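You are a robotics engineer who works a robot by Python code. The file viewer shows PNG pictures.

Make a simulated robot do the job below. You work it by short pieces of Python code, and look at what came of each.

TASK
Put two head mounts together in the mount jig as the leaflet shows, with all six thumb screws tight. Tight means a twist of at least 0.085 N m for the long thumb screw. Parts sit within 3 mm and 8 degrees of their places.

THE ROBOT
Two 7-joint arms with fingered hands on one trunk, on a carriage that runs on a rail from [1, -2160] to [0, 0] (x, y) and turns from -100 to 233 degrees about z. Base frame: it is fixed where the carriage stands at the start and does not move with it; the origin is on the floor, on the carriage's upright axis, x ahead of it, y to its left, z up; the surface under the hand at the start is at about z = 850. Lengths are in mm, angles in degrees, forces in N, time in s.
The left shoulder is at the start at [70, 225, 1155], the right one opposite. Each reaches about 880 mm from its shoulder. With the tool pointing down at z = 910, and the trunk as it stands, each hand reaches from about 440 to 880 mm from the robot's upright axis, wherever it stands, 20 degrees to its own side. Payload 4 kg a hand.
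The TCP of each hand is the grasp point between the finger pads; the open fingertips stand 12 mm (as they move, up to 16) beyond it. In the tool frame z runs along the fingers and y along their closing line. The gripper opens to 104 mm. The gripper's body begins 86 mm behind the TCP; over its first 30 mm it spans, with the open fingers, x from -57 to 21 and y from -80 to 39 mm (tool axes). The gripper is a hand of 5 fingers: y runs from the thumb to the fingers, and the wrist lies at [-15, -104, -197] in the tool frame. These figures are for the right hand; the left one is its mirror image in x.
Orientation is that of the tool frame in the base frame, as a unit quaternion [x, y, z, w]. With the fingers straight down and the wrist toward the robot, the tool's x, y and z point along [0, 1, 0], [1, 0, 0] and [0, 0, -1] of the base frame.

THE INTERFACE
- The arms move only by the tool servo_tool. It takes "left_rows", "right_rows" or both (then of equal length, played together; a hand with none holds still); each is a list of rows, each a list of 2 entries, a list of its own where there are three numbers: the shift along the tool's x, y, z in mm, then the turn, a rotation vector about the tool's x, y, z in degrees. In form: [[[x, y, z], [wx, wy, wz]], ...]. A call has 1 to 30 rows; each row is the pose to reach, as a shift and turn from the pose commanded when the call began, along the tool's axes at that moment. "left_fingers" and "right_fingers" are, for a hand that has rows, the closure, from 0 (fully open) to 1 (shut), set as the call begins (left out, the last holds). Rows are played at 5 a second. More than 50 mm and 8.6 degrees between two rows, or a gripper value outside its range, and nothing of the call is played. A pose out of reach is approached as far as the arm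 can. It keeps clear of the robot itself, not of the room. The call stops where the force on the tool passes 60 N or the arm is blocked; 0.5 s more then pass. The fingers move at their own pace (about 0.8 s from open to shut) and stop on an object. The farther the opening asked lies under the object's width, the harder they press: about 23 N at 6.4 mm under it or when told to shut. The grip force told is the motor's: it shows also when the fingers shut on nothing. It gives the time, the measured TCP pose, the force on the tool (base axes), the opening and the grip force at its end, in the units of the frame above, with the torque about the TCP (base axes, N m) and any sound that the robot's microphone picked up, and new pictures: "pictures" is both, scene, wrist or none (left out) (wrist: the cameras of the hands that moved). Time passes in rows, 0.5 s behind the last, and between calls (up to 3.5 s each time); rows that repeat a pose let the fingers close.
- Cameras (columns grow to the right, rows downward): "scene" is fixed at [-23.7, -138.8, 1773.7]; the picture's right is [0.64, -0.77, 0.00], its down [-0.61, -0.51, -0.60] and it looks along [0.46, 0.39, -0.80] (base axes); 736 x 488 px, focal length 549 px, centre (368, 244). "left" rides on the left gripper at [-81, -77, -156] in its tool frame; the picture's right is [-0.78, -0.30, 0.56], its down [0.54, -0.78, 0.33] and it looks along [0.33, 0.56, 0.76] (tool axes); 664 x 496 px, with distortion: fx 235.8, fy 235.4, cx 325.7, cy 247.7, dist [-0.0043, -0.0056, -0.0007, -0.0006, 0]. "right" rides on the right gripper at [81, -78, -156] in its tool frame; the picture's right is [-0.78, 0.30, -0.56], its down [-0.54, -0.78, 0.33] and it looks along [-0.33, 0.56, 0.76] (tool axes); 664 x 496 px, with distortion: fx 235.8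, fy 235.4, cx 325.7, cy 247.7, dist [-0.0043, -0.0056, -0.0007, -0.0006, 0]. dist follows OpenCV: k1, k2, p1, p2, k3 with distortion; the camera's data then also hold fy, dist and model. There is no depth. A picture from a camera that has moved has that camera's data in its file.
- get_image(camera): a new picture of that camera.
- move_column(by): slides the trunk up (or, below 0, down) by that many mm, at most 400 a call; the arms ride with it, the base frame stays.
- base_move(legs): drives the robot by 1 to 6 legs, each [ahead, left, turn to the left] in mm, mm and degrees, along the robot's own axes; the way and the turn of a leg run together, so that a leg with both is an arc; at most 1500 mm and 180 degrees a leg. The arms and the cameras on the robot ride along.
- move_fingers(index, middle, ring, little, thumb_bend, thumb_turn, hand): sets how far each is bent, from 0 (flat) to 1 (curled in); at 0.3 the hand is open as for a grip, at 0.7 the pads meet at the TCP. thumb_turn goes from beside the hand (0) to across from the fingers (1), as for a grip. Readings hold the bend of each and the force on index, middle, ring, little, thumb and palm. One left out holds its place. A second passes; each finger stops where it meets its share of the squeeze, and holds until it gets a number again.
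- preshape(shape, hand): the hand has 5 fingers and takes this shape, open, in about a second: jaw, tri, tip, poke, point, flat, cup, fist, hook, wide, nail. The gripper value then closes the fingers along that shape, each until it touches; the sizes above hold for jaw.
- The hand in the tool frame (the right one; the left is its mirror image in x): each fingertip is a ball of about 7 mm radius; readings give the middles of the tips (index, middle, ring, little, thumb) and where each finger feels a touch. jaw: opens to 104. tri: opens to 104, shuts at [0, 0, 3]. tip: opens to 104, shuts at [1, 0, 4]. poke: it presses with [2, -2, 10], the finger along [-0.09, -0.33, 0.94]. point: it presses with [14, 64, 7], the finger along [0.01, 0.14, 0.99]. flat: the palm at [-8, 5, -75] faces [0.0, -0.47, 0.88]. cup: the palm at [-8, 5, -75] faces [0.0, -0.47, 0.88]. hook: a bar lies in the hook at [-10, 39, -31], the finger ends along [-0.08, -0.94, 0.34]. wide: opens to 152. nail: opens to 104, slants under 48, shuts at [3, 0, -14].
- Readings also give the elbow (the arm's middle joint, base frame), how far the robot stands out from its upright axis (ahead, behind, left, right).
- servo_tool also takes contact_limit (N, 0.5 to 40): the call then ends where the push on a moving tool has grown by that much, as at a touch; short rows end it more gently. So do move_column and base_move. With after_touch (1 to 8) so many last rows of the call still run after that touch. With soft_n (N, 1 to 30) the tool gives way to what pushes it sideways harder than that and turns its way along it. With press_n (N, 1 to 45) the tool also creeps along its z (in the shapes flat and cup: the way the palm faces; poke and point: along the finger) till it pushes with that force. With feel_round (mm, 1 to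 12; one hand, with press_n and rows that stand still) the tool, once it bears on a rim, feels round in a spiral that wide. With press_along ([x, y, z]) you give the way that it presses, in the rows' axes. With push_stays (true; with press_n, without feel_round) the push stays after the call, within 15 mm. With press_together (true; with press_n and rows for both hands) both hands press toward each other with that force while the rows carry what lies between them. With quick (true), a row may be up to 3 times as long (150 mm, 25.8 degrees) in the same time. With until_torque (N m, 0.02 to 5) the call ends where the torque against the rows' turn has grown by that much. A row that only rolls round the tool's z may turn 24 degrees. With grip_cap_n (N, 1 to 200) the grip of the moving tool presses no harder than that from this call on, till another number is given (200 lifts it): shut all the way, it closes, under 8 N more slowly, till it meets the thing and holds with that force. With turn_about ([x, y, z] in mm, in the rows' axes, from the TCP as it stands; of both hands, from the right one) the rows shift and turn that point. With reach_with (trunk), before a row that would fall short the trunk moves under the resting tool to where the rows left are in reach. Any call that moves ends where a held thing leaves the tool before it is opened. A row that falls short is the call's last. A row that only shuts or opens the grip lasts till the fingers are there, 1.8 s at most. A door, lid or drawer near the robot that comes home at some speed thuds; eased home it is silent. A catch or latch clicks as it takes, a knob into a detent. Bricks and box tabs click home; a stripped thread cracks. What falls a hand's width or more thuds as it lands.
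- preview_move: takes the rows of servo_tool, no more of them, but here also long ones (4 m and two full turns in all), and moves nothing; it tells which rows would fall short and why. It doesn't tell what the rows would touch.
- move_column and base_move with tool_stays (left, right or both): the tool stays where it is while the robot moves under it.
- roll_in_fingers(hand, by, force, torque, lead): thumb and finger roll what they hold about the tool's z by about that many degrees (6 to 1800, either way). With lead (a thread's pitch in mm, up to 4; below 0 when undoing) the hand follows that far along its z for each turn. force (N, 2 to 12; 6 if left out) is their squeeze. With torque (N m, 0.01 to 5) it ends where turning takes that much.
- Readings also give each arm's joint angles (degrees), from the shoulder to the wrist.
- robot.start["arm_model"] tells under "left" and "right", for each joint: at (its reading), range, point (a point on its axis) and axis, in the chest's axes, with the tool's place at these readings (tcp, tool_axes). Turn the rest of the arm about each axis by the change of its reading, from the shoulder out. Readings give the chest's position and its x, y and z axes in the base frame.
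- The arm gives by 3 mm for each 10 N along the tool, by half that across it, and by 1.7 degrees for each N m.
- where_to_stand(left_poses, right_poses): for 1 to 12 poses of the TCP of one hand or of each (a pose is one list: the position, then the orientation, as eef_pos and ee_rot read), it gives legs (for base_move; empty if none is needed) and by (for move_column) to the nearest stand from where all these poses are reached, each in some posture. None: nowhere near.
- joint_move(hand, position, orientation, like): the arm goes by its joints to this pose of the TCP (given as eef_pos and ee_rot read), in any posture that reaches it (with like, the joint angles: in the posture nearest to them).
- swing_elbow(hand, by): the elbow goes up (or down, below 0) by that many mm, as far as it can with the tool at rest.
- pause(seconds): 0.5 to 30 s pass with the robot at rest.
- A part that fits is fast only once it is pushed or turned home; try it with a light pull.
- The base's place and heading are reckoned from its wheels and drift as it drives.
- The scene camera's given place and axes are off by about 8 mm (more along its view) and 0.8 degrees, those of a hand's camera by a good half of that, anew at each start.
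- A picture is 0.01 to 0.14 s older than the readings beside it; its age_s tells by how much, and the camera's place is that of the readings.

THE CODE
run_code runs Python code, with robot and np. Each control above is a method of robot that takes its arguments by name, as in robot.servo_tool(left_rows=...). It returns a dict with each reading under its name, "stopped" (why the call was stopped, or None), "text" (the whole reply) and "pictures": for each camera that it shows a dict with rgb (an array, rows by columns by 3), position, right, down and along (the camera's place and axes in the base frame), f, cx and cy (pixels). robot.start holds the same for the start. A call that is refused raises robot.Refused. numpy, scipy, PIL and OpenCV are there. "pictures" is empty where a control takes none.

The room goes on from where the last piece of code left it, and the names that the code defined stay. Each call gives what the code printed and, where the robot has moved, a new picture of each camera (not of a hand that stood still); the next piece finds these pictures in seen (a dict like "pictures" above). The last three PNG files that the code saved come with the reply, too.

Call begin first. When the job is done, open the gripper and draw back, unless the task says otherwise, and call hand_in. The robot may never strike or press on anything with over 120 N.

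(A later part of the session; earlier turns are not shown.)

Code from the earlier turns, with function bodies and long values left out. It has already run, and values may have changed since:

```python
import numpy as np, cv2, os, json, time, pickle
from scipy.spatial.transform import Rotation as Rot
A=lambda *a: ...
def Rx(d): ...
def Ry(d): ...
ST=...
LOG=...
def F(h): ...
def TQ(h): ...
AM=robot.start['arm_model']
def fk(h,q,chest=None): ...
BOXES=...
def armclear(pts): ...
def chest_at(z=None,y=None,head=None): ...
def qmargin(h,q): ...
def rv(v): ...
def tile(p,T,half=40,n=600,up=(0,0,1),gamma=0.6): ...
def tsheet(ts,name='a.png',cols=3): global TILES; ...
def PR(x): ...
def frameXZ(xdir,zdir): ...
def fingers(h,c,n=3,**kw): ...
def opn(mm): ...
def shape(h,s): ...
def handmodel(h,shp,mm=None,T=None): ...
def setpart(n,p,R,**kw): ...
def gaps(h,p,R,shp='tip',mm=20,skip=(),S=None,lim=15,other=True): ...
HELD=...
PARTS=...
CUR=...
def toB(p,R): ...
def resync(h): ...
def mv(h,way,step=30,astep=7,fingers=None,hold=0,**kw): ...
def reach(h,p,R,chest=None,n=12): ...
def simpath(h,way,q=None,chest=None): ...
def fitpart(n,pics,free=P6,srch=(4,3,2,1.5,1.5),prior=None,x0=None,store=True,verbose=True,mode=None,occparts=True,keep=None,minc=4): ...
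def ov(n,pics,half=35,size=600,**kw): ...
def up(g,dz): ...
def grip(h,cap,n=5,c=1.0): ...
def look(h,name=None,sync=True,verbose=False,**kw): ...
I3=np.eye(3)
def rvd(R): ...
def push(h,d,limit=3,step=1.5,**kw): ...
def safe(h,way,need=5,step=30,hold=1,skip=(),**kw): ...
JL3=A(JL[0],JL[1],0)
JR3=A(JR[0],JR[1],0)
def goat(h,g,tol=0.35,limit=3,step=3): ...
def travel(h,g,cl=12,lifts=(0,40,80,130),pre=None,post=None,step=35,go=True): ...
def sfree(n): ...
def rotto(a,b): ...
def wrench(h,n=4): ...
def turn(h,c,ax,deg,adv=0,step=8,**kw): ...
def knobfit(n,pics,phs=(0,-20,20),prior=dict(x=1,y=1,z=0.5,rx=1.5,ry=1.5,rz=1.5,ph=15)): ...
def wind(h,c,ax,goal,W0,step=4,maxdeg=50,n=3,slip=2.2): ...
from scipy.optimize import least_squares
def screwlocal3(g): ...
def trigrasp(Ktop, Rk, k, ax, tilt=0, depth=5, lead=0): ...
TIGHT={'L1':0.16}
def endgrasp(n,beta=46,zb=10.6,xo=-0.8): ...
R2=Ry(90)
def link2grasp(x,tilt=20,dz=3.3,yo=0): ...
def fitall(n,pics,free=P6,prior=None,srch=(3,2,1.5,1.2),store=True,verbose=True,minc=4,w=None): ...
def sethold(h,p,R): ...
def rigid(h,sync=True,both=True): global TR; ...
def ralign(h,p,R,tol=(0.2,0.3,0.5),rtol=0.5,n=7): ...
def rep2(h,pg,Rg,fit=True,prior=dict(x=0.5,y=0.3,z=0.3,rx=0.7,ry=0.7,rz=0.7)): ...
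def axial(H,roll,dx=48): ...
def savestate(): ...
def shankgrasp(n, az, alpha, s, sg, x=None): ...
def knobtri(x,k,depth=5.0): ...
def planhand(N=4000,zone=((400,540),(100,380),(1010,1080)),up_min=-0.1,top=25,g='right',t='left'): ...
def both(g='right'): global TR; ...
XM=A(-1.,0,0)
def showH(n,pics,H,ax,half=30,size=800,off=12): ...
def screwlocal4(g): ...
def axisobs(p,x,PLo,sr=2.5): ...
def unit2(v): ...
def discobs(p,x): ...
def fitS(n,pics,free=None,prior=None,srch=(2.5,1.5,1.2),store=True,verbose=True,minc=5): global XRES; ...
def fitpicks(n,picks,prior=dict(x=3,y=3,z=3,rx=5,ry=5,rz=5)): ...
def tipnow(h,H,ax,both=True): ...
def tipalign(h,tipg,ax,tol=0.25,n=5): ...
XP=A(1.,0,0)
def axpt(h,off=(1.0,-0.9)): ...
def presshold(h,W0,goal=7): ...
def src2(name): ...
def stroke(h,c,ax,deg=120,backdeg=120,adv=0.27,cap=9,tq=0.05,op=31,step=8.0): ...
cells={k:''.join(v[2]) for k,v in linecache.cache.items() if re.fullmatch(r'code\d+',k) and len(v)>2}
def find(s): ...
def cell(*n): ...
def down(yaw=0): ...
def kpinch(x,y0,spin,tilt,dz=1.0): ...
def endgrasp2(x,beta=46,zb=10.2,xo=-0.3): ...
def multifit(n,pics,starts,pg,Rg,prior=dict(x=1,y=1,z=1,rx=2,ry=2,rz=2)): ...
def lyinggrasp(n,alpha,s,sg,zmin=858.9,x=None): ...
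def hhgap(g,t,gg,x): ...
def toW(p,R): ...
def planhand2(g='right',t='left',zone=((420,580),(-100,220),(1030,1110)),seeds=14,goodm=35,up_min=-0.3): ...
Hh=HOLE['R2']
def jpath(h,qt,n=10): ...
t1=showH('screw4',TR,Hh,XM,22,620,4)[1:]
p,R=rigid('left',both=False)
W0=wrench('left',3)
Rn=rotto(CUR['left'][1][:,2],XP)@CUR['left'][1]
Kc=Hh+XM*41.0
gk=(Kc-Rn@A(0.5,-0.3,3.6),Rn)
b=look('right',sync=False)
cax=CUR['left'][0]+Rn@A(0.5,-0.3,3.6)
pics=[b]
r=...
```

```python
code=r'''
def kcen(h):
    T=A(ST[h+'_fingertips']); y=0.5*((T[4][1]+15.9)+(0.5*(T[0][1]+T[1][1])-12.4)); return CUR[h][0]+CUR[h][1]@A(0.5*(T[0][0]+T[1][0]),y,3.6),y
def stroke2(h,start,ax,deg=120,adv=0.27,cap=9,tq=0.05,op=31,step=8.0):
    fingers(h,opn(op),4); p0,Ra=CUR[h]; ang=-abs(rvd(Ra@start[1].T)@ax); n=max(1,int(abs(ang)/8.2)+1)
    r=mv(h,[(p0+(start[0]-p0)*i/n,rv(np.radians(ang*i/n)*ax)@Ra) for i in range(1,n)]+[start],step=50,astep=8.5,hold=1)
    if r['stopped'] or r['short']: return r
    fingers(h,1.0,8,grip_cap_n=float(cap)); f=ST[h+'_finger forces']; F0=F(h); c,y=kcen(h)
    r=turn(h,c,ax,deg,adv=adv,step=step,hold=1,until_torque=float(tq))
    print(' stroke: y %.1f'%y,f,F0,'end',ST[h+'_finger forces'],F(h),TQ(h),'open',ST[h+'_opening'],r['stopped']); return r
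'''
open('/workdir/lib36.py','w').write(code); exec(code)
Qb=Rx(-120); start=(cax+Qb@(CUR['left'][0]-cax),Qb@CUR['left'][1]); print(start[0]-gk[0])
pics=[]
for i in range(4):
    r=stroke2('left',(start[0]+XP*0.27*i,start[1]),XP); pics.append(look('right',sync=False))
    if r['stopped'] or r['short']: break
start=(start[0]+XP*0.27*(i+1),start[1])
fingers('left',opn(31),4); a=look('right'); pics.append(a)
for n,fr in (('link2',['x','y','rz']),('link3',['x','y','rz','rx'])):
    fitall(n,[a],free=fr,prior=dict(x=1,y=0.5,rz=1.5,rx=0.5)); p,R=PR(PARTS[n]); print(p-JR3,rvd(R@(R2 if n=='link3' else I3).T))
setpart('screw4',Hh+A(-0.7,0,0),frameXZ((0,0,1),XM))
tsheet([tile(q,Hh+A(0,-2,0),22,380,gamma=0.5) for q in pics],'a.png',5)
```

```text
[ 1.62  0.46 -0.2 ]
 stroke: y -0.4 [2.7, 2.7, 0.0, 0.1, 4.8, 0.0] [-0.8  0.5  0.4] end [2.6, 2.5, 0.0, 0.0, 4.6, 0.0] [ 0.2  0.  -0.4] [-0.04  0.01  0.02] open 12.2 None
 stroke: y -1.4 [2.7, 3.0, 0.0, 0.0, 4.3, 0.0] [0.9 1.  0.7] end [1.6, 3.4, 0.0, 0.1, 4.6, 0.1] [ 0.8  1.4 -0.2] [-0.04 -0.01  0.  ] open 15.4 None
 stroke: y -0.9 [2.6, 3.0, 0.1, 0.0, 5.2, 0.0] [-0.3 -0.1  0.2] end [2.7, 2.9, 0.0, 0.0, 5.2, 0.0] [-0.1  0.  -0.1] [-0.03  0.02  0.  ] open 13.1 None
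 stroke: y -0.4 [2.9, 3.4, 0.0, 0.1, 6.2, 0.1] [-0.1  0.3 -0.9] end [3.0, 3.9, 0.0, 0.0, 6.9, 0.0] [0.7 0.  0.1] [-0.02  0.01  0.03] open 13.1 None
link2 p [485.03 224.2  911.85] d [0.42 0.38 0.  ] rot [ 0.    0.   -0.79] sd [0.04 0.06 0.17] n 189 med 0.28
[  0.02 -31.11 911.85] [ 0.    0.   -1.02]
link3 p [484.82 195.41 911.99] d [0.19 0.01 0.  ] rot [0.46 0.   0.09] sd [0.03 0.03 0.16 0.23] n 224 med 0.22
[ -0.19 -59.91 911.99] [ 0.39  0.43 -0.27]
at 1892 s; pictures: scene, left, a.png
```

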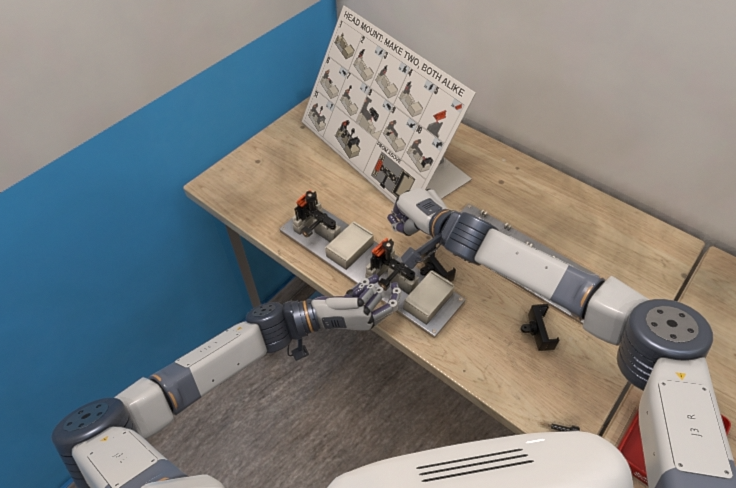

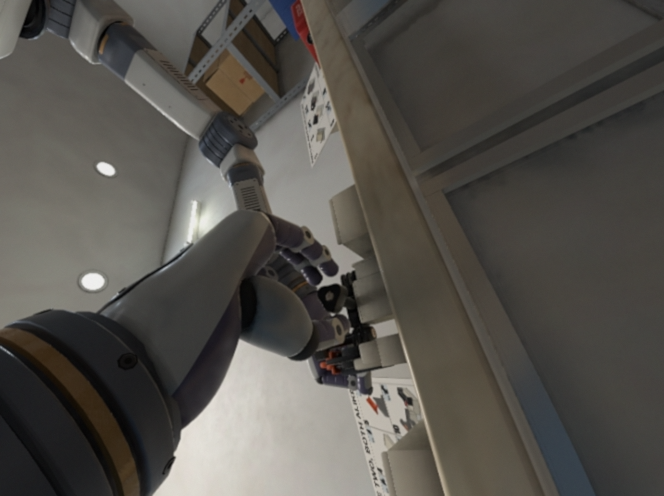

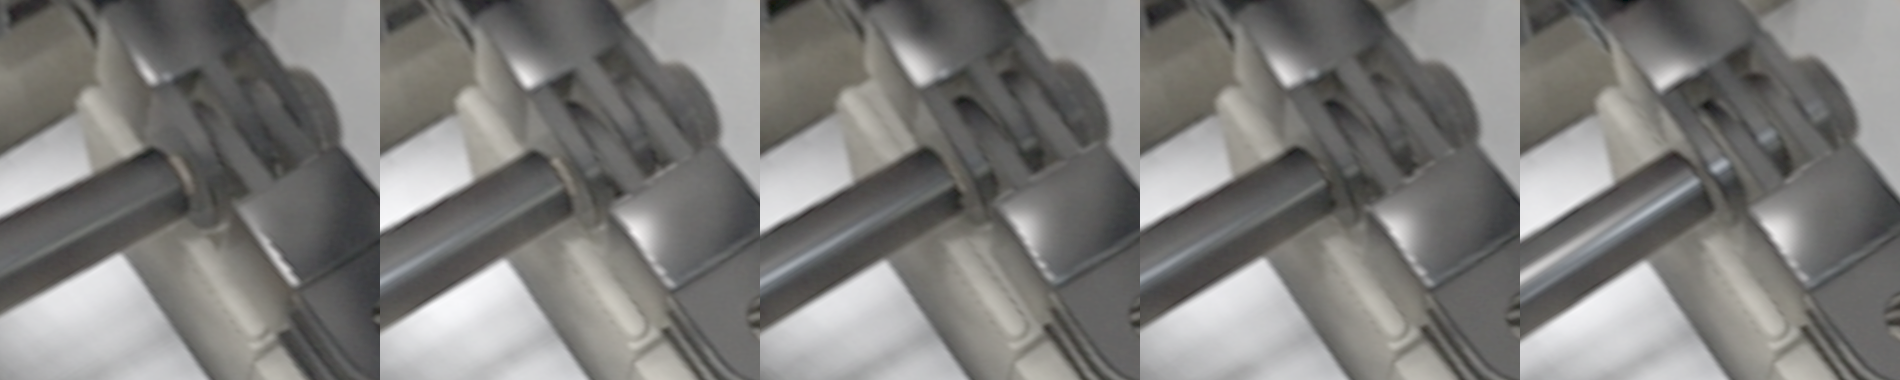

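```python
ps,Rs=PR(PARTS['screw2']); Kt=ps+Rs[:,2]*43.3
Rt=down(100); gp=(Kt-Rt@A(2.0,11,12.8),Rt); print(reach('right',*gp,n=4),gaps('right',*gp,mm=5,lim=25))
safe('right',[up(CUR['right'],40)],need=8,step=20)
travel('right',up(gp,50),lifts=(0,30,60))
shape('right','tip'); fingers('right',opn(5))
a=look('right'); mv('right',up(gp,20),step=15,hold=1); b=look('right')
ps,Rs=knobfit('screw2',[a,b],phs=(0,),prior=dict(x=1,y=1,z=0.2,rx=0.7,ry=0.7,ph=3)); Kt=ps+Rs[:,2]*43.3; print(Kt-JR3)
gp=(Kt-Rt@A(2.0,11,12.8),Rt); goat('right',up(gp,3),tol=0.6)
WR0=wrench('right',3)
r=mv('right',CUR['right'][0]+A(0,0,-5),step=1,contact_limit=2.5,hold=1); print(F('right'),ST['right_touch'])
r=fingers('right',None,8,press_n=7.,push_stays=True); resync('right'); print((wrench('right',2)-WR0).round(2),ST['right_touch'],ST['right_finger forces'],r['text'][-300:])
a=look('right',sync=False)
tsheet([tile(a,Hh+A(-10,10,15),50,800,gamma=0.5)],'a.png',1)
```

```text
(22, array([ 73.,  -1., -58.,  57.,  70., -71., -22.]), array([ 444., -175., 1096.])) {'screw2': (2.0, [0, 9, 4]), 'cap2': (20.7, [0, 9, 4])}
 path {} ik 0.000 qmargin 31 forearm 130 [ 85.   9. -96.  65.  52. -24.  41.]
 travel right lift 0 clear 40 qm 26
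screw2 shoulder [484.11 238.53 919.41] d [-0.99  1.37  0.01] axis [0.01 0.   1.  ] turned -0.6 n 70 med 0.02
[ -0.49 -16.69 962.71]
  at goal err (tool axes) [0.22 0.19 0.48] rot [ 0.08  0.47 -0.09] F [ 0.4 -0.9 -0.3]
  >> stopped in row 6 (right hand): the force on the tool changed by as much as was asked; the commanded pose now lies on the row's line, as far along as the tool got
[-0.6 -1.3  2.1] [[4.1, 11.2, 11.7], None, None, None, None]
[-0.19 -1.66  7.21  0.08  0.02 -0.  ] [[4.2, 11.7, 12.9], None, None, None, None] [8.5, 0.0, 0.1, 0.1, 0.0, 0.0] rn about the tool's z of: [100.0, -30.0]
trunk travel left (down, up): [-685.0, 255.0]
robot x, y, heading: [-1.4, -199.8, 29.8]
stands out: [703.0, 1196.0, 559.0, 1954.0]
chest position: [-0.9, -202.0, 1188.0]
chest axes: [[0.8667, 0.4989, 0.001], [-0.4989, 0.8667, 0.0003], [-0.0007, -0.0008, 1.0]]
at 1907 s; pictures: scene, right, a.png
```

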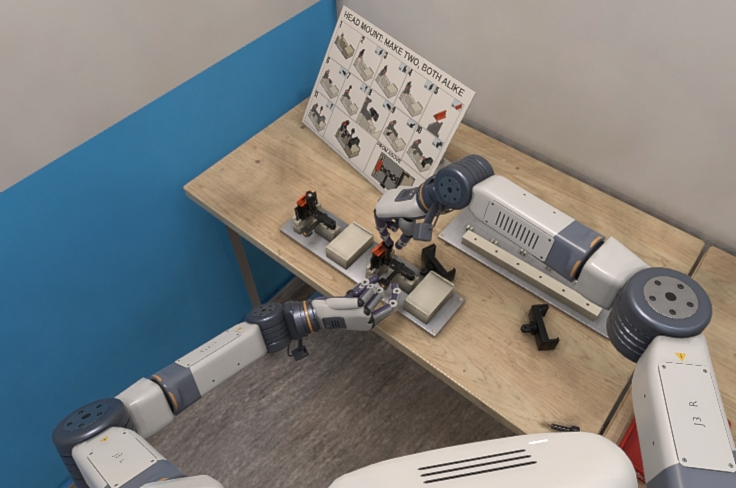

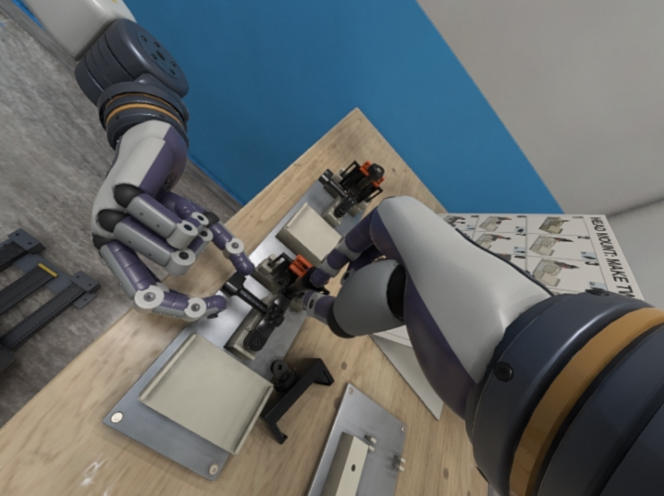

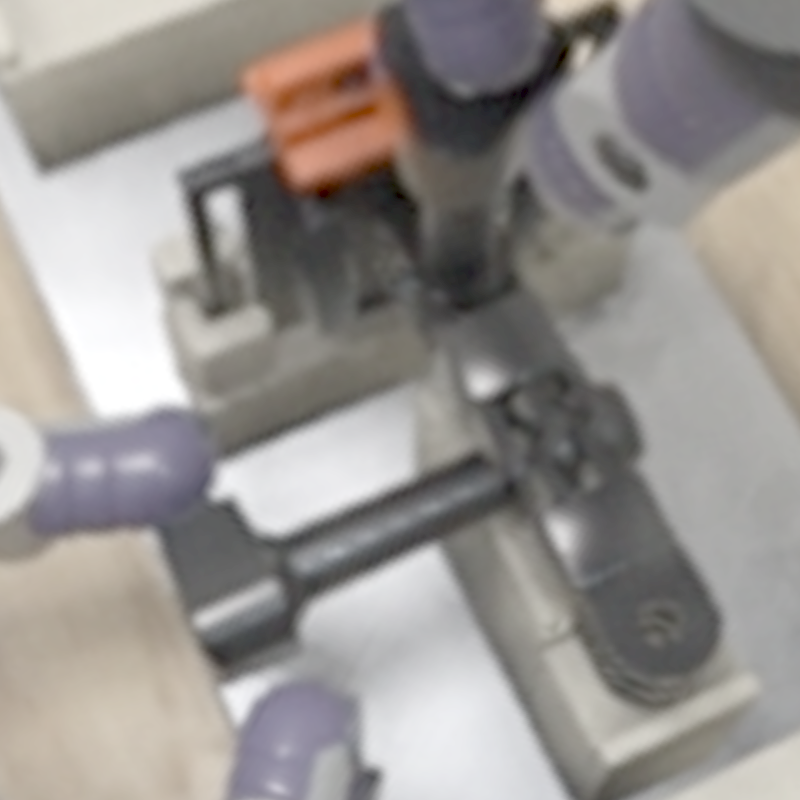

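```python
for i in range(4):
    r=stroke2('left',start,XP,step=4,adv=0.2); print('   hold',(F('right')-WR0[:3]).round(1))
    if r['stopped'] or r['short']: break
    start=(start[0]+XP*0.2,start[1])
print(rvd(CUR['left'][1]@start[1].T))
Wg=wrench('left',4); print('gripped',Wg.round(3),ST['left_fingertips'])
b=look('right',sync=False); a=look('left',sync=False)
tsheet([tile(b,Hh+A(-14,0,0),35,600,gamma=0.5),tile(a,Hh+A(-30,0,0),35,600)],'v.png',2)
```

```text
stroke: y 0.6 [4.3, 3.9, 0.1, 0.1, 8.2, 0.0] [ 0.  -0.5  0.5] end [4.7, 4.0, 0.0, 0.1, 8.6, 0.0] [0.2 0.  0.3] [ 0.02  0.06 -0.03] open 14.9 None
   hold [-0.3 -0.6  6.9]
  >> stopped in row 8 (left hand): the torque grew by the amount asked; the commanded pose is now the measured one
 stroke: y 1.1 [3.2, 4.0, 0.1, 0.0, 6.7, 0.0] [-0.1 -0.1  0.4] end [4.2, 4.2, 0.0, 0.0, 9.9, 0.0] [-1.5 -0.8  0.7] [-0.06  0.02  0.  ] open 15.2 stopped in row 8 (left hand): the torque grew by the amount asked; the commanded pose is now the measured one
   hold [ 1.2 -1.   6.6]
[28.42  0.05  0.47]
gripped [-0.85 -0.72  0.01 -0.1   0.01 -0.01] [[-8.6, 13.1, 3.8], [8.0, 15.3, 4.2], [25.0, -5.1, -65.3], [37.2, -5.3, -70.5], [-1.6, -16.0, 2.7]]
at 1935 s; pictures: scene, left, v.png
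```

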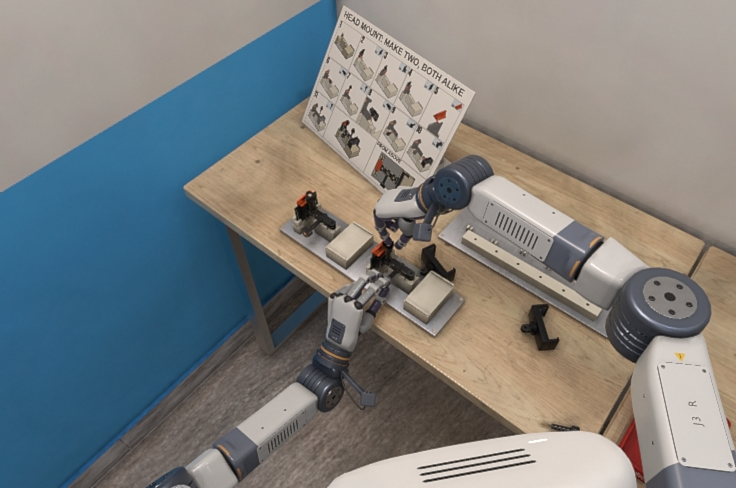

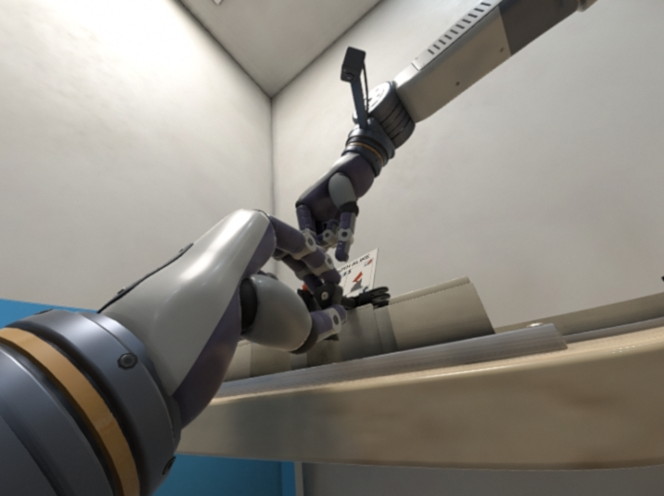

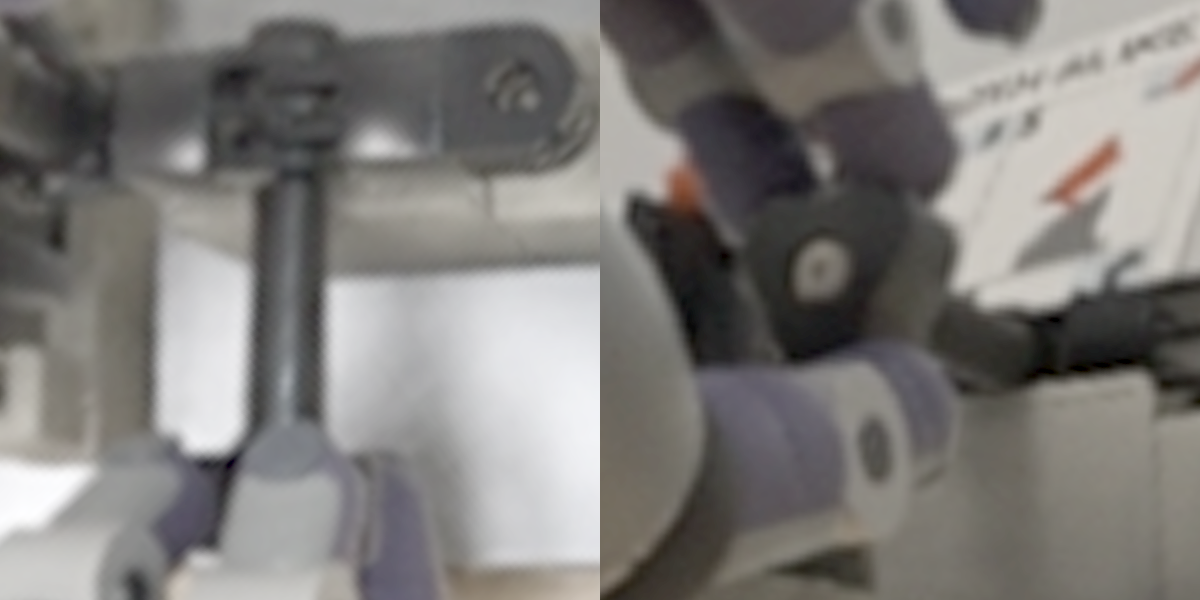

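```python
fingers('left',opn(31),4)
c,_=kcen('left'); c=CUR['left'][0]+CUR['left'][1]@A(0,0,3.6); turn('left',c,XP,-6,adv=1.5,hold=1)
W0=wrench('left',6); print('open',W0.round(3))
grip('left',14,n=8); W=wrench('left',3)-W0; print(W.round(3),ST['left_fingertips'])
c,y=kcen('left')
tot,tq=wind('left',c,XP,0.125,W0,step=3,maxdeg=39,n=2,slip=3.5)
print('hold',F('right')-WR0[:3])
a=look('left',sync=False); b=look('right',sync=False)
tsheet([tile(b,Hh+A(-14,0,0),35,600,gamma=0.5),tile(a,Hh+A(-30,0,0),35,600)],'v.png',2)
```

```text
open [-0.14  0.01 -0.25  0.01 -0.    0.01]
grip left open 13.0 force 13.5 [5.6, 8.2, 0.1, 0.0, 13.7, 0.0] tips [-8.8, 12.8, 4.4] [0.4, -15.3, 2.9] F [-0.5 -0.4 -0.3]
[ 0.2   0.11  0.06 -0.01  0.01 -0.01] [[-7.5, 13.1, 4.2], [8.6, 16.5, 4.7], [24.4, -3.8, -65.0], [36.9, -6.4, -70.6], [0.4, -15.3, 2.9]]
  turned 3 torque 0.040 F [-0.7  0.2  0.3] T [-0.04  0.02 -0.01] gap 29.0 [6.5, 8.9, 0.1, 0.1, 14.7, 0.0]
  turned 6 torque 0.075 F [-0.7  0.1  0.4] T [-0.07  0.02  0.  ] gap 29.4 [6.0, 9.0, 0.1, 0.0, 15.0, 0.1]
  turned 9 torque 0.106 F [-0.5 -0.5  0.3] T [-0.1   0.02 -0.01] gap 29.4 [6.0, 8.7, 0.0, 0.0, 15.3, 0.0]
  turned 12 torque 0.116 F [-0.7 -0.6  0.3] T [-0.12  0.04  0.  ] gap 29.8 [5.5, 8.7, 0.0, 0.0, 15.7, 0.0]
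  turned 15 torque 0.116 F [-0.6 -0.5  0.2] T [-0.12  0.04  0.01] gap 29.6 [5.2, 8.9, 0.0, 0.1, 16.0, 0.0]
  turned 18 torque 0.152 F [-0.5 -0.5  0.4] T [-0.15  0.05 -0.03] gap 29.6 [5.3, 9.2, 0.1, 0.0, 16.3, 0.0]
  confirm 0.160
hold [-0.56 -0.56  7.07]
at 1959 s; pictures: scene, left, v.png
```

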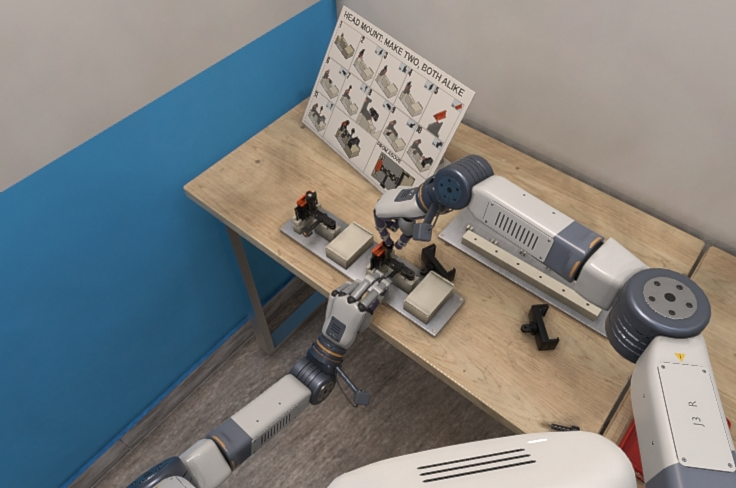

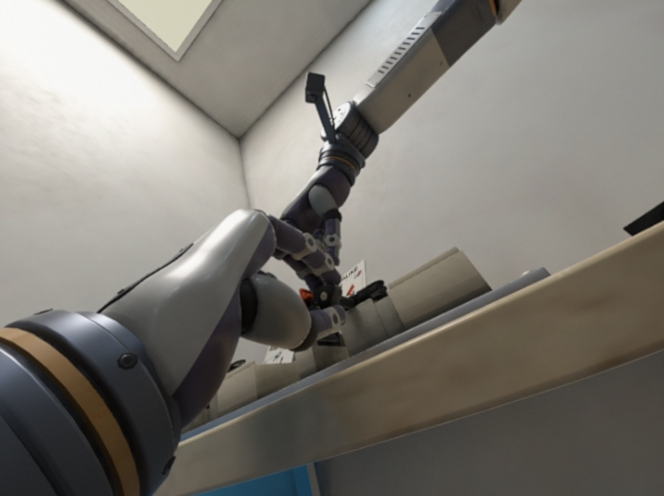

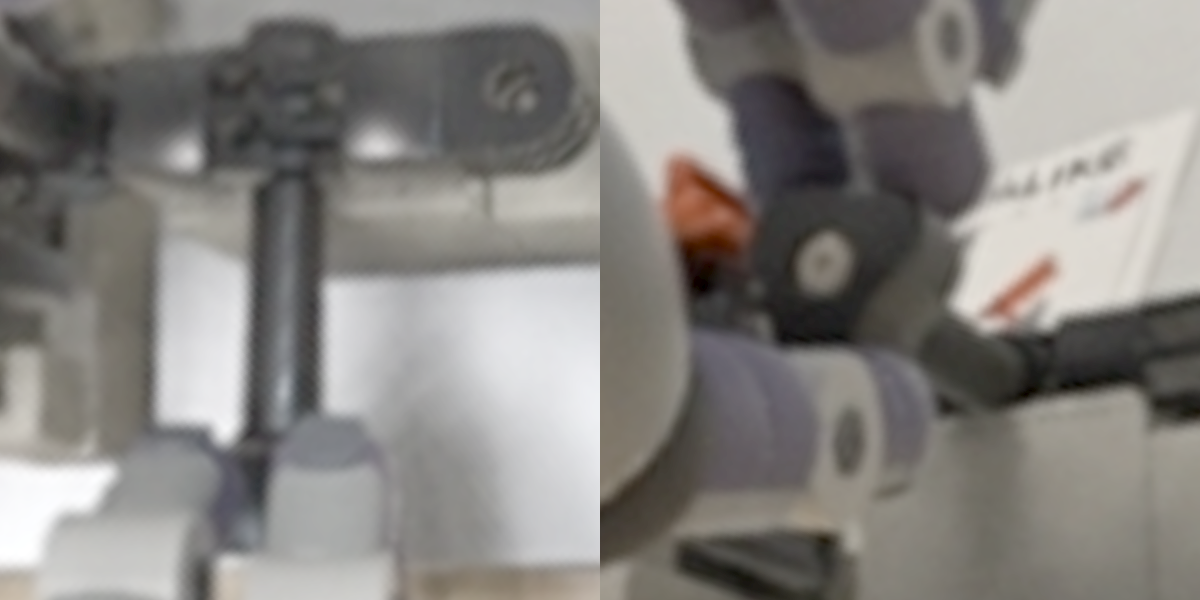

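```python
turn('left',c,XP,-7,hold=1); fingers('left',opn(33),4); print((wrench('left',2)-W0).round(3))
TIGHT['R2']=0.15; setpart('screw4',Hh,frameXZ((0,0,1),XM))
resync('right'); mv('right',CUR['right'][0]+A(0,0,20),step=3,hold=1); print(F('right'))
mv('right',CUR['right'][0]+A(0,0,30),step=12,hold=1)
mv('left',CUR['left'][0]+A(-35,0,0),step=5,hold=1); print(F('left'))
a=look('left'); b=look('right'); savestate()
BOXES['asmR']=([432,170,850],[525,275,965])
for n,fr in (('link2',['x','y','rz']),('link3',['x','y','rz','rx','z'])):
    fitall(n,[a,b],free=fr,prior=dict(x=1,y=0.5,z=0.3,rz=1.5,rx=1)); p,R=PR(PARTS[n]); print(p-JR3,rvd(R@(R2 if n=='link3' else I3).T))
tsheet([tile(b,JR3+A(0,-35,915),55,700,gamma=0.5),tile(a,JR3+A(-10,-35,920),55,700)],'v.png',2)
src2('clamplocal'); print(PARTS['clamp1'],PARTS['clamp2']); print(PR(PARTS['clamp1']),PR(PARTS['clamp2']))
```

```text
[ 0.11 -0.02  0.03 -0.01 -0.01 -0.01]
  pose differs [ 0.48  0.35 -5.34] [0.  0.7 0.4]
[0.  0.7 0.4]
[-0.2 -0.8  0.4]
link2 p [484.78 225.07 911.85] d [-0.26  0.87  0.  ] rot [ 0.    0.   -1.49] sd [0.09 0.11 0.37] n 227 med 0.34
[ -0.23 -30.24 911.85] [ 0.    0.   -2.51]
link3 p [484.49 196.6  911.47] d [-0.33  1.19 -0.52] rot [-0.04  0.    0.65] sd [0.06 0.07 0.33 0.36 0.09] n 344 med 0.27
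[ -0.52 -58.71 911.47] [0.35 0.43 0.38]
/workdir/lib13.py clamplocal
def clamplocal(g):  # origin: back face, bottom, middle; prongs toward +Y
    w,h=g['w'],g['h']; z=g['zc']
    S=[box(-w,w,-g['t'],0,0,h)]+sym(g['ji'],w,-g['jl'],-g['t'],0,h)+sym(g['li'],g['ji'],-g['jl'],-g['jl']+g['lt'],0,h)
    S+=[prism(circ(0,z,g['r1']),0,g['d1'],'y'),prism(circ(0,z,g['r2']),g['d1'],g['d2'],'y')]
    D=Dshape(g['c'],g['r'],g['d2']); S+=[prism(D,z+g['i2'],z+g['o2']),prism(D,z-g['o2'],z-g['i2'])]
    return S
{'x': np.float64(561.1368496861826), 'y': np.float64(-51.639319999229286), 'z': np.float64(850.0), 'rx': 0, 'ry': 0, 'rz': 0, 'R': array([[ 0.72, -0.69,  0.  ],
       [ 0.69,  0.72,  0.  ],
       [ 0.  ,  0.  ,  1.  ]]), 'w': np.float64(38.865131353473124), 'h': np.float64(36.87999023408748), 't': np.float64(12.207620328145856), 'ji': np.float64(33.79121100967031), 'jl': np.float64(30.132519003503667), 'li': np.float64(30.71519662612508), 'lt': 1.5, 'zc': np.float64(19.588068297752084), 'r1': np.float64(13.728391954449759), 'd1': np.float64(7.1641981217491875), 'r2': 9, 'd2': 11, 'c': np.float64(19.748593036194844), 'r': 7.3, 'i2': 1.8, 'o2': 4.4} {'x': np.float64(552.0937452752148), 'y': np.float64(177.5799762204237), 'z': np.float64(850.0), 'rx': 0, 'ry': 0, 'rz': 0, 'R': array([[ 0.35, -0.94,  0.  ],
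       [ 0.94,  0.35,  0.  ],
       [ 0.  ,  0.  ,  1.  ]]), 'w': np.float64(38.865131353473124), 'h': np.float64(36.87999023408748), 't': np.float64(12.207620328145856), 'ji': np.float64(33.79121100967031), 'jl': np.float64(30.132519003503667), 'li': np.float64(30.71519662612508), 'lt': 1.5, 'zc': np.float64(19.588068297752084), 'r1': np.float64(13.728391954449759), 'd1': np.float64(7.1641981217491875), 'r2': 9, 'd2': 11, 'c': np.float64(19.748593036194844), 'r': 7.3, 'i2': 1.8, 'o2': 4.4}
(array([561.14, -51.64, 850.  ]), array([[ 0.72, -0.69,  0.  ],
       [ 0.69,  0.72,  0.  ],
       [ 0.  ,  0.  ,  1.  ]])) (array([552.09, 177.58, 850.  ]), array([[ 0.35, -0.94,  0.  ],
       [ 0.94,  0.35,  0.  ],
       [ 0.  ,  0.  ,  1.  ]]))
at 1968 s; pictures: scene, right, left, v.png
```

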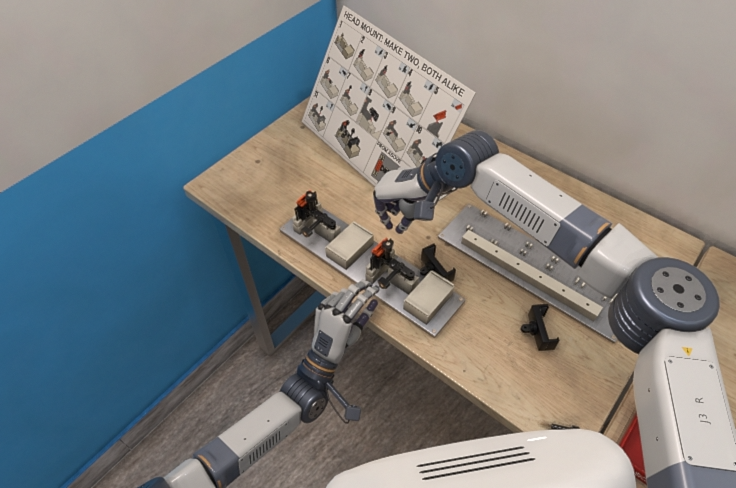

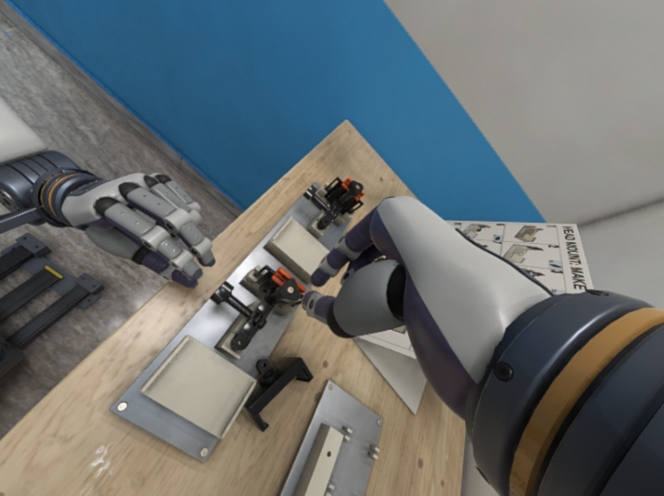

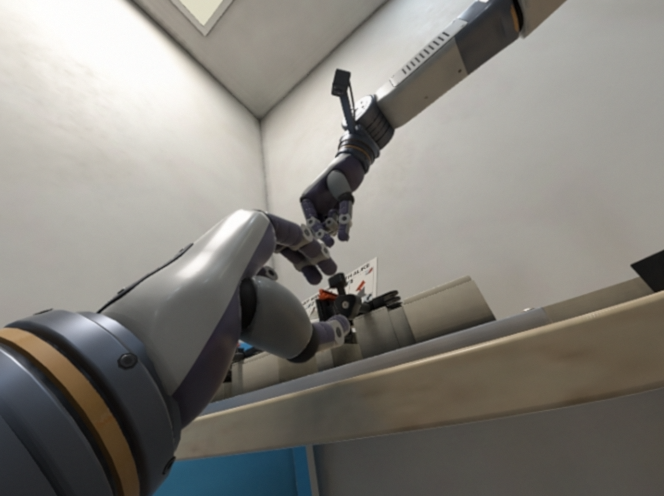

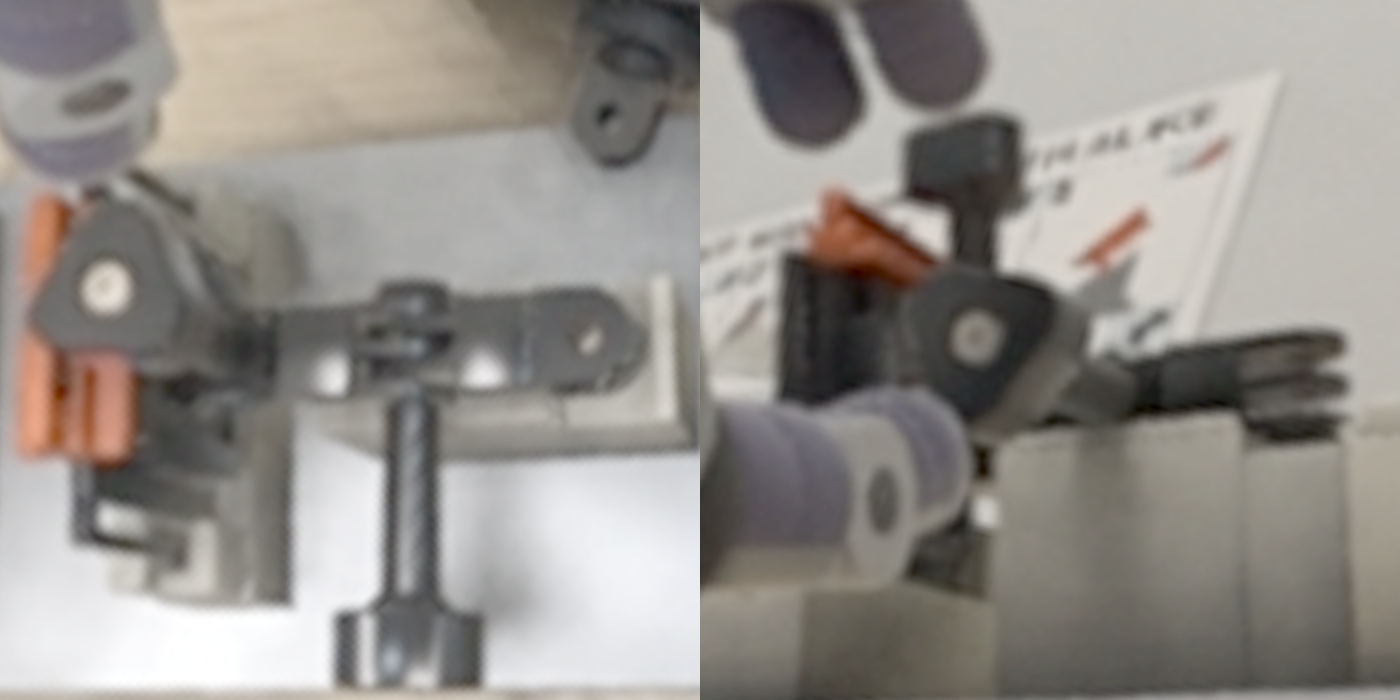

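```python
p_,R_=CUR['left']
safe('left',[(p_+A(-35,0,20),R_),(p_+A(-70,60,90),R_)],need=8,step=25); print(ST['left_joint angles'])
def clampgrasp(x,yc=-15.0,zc=26.5,tilt=0,roll=0):
    p,R=x; Rt=R@Rx(tilt)@Ry(roll)@down(0); return (p+R@A(0,yc,zc)-Rt@A(0,0,1.5),Rt)
S=handmodel('right','tri',88); print([s.round(1) for s in S if s[2]>-3])
PG={'R':JR3+A(-0.3,-93.5,892.5),'L':JL3+A(0.3,-93.3,892.5)}
for nm,x,y in (('pick2',PR(PARTS['clamp2']),-200),('pick1',PR(PARTS['clamp1']),-200),('pick1',PR(PARTS['clamp1']),0),('R',(PG['R'],I3),-200),('R-16',(PG['R']+A(0,-18,0),I3),-200),('L',(PG['L'],I3),0)):
    g=clampgrasp(x); print(nm,gaps('right',*g,shp='tri',mm=90,lim=25,other=False),[(hd,(lambda r:r and r[0])(reach('right',*g,chest_at(1155,y,hd),4))) for hd in (0,12,30)])
```

```text
path {} ik 0.000 qmargin 37 forearm 192 [ -2.  53. -29. 107.  52.  50.  -1.]
[-1.5, 53.6, -29.0, 107.3, 52.6, 49.9, -0.9]
[array([ 8.7, 51. ,  4.1,  7. ]), array([ 8.7, 52. ,  0.9,  7.2]), array([ 8.7, 53.1, -2.3,  7.4]), array([-8.7, 51. ,  4. ,  7. ]), array([-8.7, 52. ,  0.8,  7.2]), array([-8.7, 53.1, -2.4,  7.4]), array([  0. , -52.3,   3. ,   8.2]), array([  0. , -52.8,  -0.6,   8.4])]
pick2 {'room': (16.8, [0, -53, 3]), 'static': (8.6, [0, -53, 3]), 'clamp2': (6.1, [8, 52, 4])} [(0, None), (12, None), (30, 31)]
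pick1 {'room': (16.8, [0, -53, 3]), 'static': (19.1, [-8, 52, 4]), 'clamp1': (6.1, [8, 52, 4])} [(0, 30), (12, 41), (30, 32)]
pick1 {'room': (16.8, [0, -53, 3]), 'static': (19.1, [-8, 52, 4]), 'clamp1': (6.1, [8, 52, 4])} [(0, 43), (12, 32), (30, 19)]
R {'static': (13.9, [8, 52, 4]), 'clamp2': (22.8, [-8, 52, 4])} [(0, None), (12, None), (30, 13)]
R-16 {'static': (13.9, [8, 52, 4]), 'clamp2': (22.8, [8, 52, 4])} [(0, None), (12, None), (30, 11)]
L {'static': (14.2, [8, 52, 4])} [(0, None), (12, None), (30, 23)]
at 1969 s; pictures: scene, left
```

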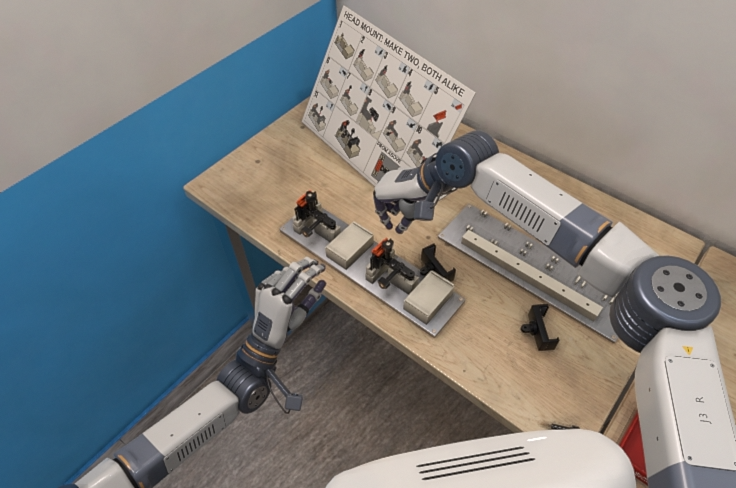

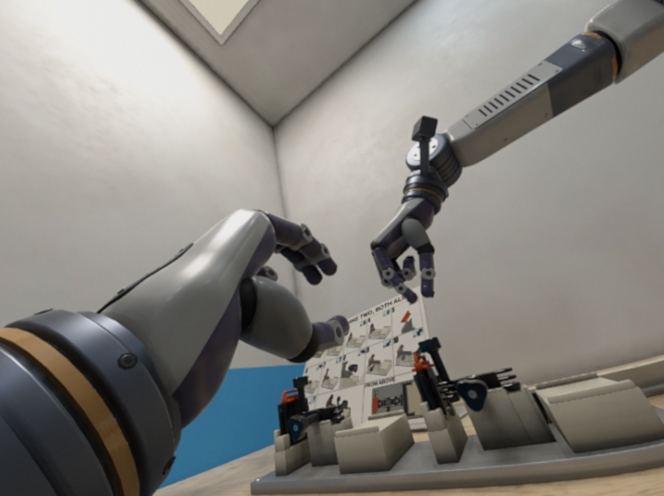

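```python
for tilt in (0,15):
  for nm,x,ys in (('pick2',PR(PARTS['clamp2']),(-100,0)),('R',(PG['R'],I3),(-100,0)),('pick1',PR(PARTS['clamp1']),(0,)),('L',(PG['L'],I3),(0,))):
    g=clampgrasp(x,tilt=tilt)
    for y in ys: print(tilt,nm,y,[(hd,(lambda r:r and r[0])(reach('right',*g,chest_at(1155,y,hd),4))) for hd in (0,12,30,45)],{k:v[0] for k,v in gaps('right',*g,shp='tri',mm=90,lim=25,other=False).items()})
print(cells['code116'][:0]); print([ (r['time'],r['robot x, y, heading']) for r in LOG[::200] if 'time' in r])
```

```text
0 pick2 -100 [(0, 4), (12, 23), (30, 43), (45, 20)] {'room': 16.8, 'static': 8.6, 'clamp2': 6.1}
0 pick2 0 [(0, 22), (12, 43), (30, 41), (45, 29)] {'room': 16.8, 'static': 8.6, 'clamp2': 6.1}
0 R -100 [(0, None), (12, 14), (30, 6), (45, 5)] {'static': 13.9, 'clamp2': 22.8}
0 R 0 [(0, 19), (12, 5), (30, 9), (45, 6)] {'static': 13.9, 'clamp2': 22.8}
0 pick1 0 [(0, 6), (12, 5), (30, 19), (45, 13)] {'room': 16.8, 'static': 19.1, 'clamp1': 6.1}
0 L 0 [(0, None), (12, None), (30, 6), (45, 5)] {'static': 14.2}
15 pick2 -100 [(0, None), (12, 5), (30, 32), (45, 48)] {'room': 14.8, 'static': 8.4, 'clamp2': 6.1}
15 pick2 0 [(0, 4), (12, 43), (30, 43), (45, 37)] {'room': 14.8, 'static': 8.4, 'clamp2': 6.1}
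15 R -100 [(0, 10), (12, 26), (30, 6), (45, 4)] {'static': 12.1, 'clamp2': 20.6}
15 R 0 [(0, 22), (12, 19), (30, 12), (45, None)] {'static': 12.1, 'clamp2': 20.6}
15 pick1 0 [(0, 24), (12, 40), (30, 10), (45, 21)] {'room': 14.8, 'static': 18.3, 'clamp1': 6.1}
15 L 0 [(0, None), (12, 8), (30, 4), (45, 25)] {'static': 12.3}

[(1.6, [-0.7, 0.5, 0.2]), (363.4, [-0.7, 0.5, 0.2]), (699.2, [0.6, -0.0, 12.3]), (952.2, [0.6, -0.0, 12.3]), (1196.7, [2.3, -0.6, 30.0]), (1451.4, [0.1, -198.2, 11.8]), (1770.0, [-1.4, -199.8, 29.8])]
at 1969 s; pictures: none, as the robot has not moved
```

```python
code=r'''
QN={'left':[[80,60,-80,100,70,-70,30],[110,50,-120,110,60,-70,60],[50,50,-40,90,90,-70,0]],'right':[[85,20,-100,80,50,-80,60],[80,50,-60,100,90,-70,0],[110,30,-115,100,60,-70,70]]}
def breach(h,p,R,chest=None,q0s=None):
    rg=A(AM[h]['range']); pb,Rb=toB(p,R); best=None
    def f(q):
        pp,RR,pts,_=fk(h,q,chest); m=np.minimum(q-rg[:,0],rg[:,1]-q)
        return np.r_[(pp-pb)*2,Rot.from_matrix(RR@Rb.T).as_rotvec()*400,(np.maximum(50-m,0)/25)**2]
    for q0 in (q0s or QN[h]):
        s=least_squares(f,A(q0),max_nfev=30,x_scale=20); q=s.x
        if abs(s.fun[:6]).max()>1: continue
        pts=fk(h,q,chest)[2]; r=(round(qmargin(h,q).min()),round(armclear(pts)),q.round())
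        if best is None or r[0]>best[0]: best=r
    return best
'''
open('/workdir/lib37.py','w').write(code); exec(code); src2('armclear')
f2=lambda r: r and r[:2]
for h,tilt in (('right',0),('right',15),('left',0),('left',15)):
  for nm,x,ys in (('pick2',PR(PARTS['clamp2']),(-200,0) if h=='right' else (-400,-200)),('R',(PG['R'],I3),(-200,0)),('pick1',PR(PARTS['clamp1']),(0,) if h=='right' else (-500,-300)),('L',(PG['L'],I3),(0,))):
    g=clampgrasp(x,tilt=tilt)
    for y in ys: print(h,tilt,nm,y,[(hd,f2(breach(h,*g,chest_at(1200,y,hd)))) for hd in (0,12,30,45)])
```

```text
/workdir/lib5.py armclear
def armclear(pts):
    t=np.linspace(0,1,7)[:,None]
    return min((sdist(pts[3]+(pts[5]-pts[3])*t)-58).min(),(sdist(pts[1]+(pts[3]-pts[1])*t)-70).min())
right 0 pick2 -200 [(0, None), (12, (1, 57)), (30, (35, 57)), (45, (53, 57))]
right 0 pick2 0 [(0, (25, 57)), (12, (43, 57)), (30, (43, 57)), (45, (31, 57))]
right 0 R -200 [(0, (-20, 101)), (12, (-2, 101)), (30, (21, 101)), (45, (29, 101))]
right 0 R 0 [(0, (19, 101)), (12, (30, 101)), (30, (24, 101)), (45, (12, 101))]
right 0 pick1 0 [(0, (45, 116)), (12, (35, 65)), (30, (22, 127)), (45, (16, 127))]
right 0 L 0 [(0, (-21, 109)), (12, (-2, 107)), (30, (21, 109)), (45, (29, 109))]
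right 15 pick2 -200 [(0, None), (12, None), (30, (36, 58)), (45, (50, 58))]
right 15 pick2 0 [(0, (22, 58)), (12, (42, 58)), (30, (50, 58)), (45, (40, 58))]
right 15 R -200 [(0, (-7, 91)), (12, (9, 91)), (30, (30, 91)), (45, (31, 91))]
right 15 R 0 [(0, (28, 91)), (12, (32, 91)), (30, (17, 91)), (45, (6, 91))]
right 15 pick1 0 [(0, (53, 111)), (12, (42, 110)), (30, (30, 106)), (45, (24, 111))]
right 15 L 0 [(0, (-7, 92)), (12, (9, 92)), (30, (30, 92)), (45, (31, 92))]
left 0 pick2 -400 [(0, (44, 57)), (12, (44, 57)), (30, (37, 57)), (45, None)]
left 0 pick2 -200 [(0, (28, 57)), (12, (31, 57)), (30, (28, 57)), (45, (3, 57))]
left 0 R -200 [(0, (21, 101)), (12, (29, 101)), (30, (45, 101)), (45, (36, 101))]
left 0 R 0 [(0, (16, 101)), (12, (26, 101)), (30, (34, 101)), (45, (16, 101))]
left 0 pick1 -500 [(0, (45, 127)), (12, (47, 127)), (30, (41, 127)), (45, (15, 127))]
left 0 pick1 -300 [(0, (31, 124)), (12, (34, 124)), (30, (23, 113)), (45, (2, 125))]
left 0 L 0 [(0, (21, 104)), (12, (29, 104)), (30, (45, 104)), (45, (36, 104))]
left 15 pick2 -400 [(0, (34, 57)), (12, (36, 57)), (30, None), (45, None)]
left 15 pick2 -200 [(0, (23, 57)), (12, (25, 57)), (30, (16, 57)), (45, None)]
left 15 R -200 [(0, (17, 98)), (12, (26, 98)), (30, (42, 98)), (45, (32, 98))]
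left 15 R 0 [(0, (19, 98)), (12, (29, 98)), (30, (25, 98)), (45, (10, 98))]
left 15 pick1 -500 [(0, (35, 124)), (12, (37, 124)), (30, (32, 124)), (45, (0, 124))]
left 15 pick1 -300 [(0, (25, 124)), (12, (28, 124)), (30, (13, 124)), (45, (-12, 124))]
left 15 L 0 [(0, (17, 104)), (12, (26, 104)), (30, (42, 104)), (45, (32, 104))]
at 1969 s; pictures: none, as the robot has not moved
```

```python
g=clampgrasp(PR(PARTS['clamp2']),tilt=15)
mv('right',up(CUR['right'],20),step=20)
travel('right',up(g,100),lifts=(0,30))
shape('right','tri'); fingers('right',opn(92),4); a=look('right'); print(ST['right_fingertips'],ST['right_joint angles'])
safe('right',[up(g,55)],need=5,step=20); a2=look('right'); b=look('left')
x=fitpart('clamp2',[a,a2,b],free=['x','y','rz'],srch=(4,3,2,1.5)); 
tsheet(ov('clamp2',[a,a2,b],55,620),'a.png',3)
```

```text
travel right lift 0 clear 50 qm 28
[[9.6, 52.9, 3.6], [-8.9, 53.0, 3.9], [-24.2, -6.2, -54.8], [-37.3, -8.0, -62.1], [0.3, -54.1, 2.8]] [88.0, 15.6, -91.3, 62.3, 99.2, -48.8, 8.4]
 path {} ik 0.001 qmargin 38 forearm 133 [ 84.  15. -93.  61.  98. -45.   7.]
clamp2 p [552.08 177.61 850.  ] d [-0.01  0.03  0.  ] rot [0.   0.   0.14] sd [0.04 0.05 0.07] n 638 med 0.16
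at 1975 s; pictures: scene, right, a.png
```

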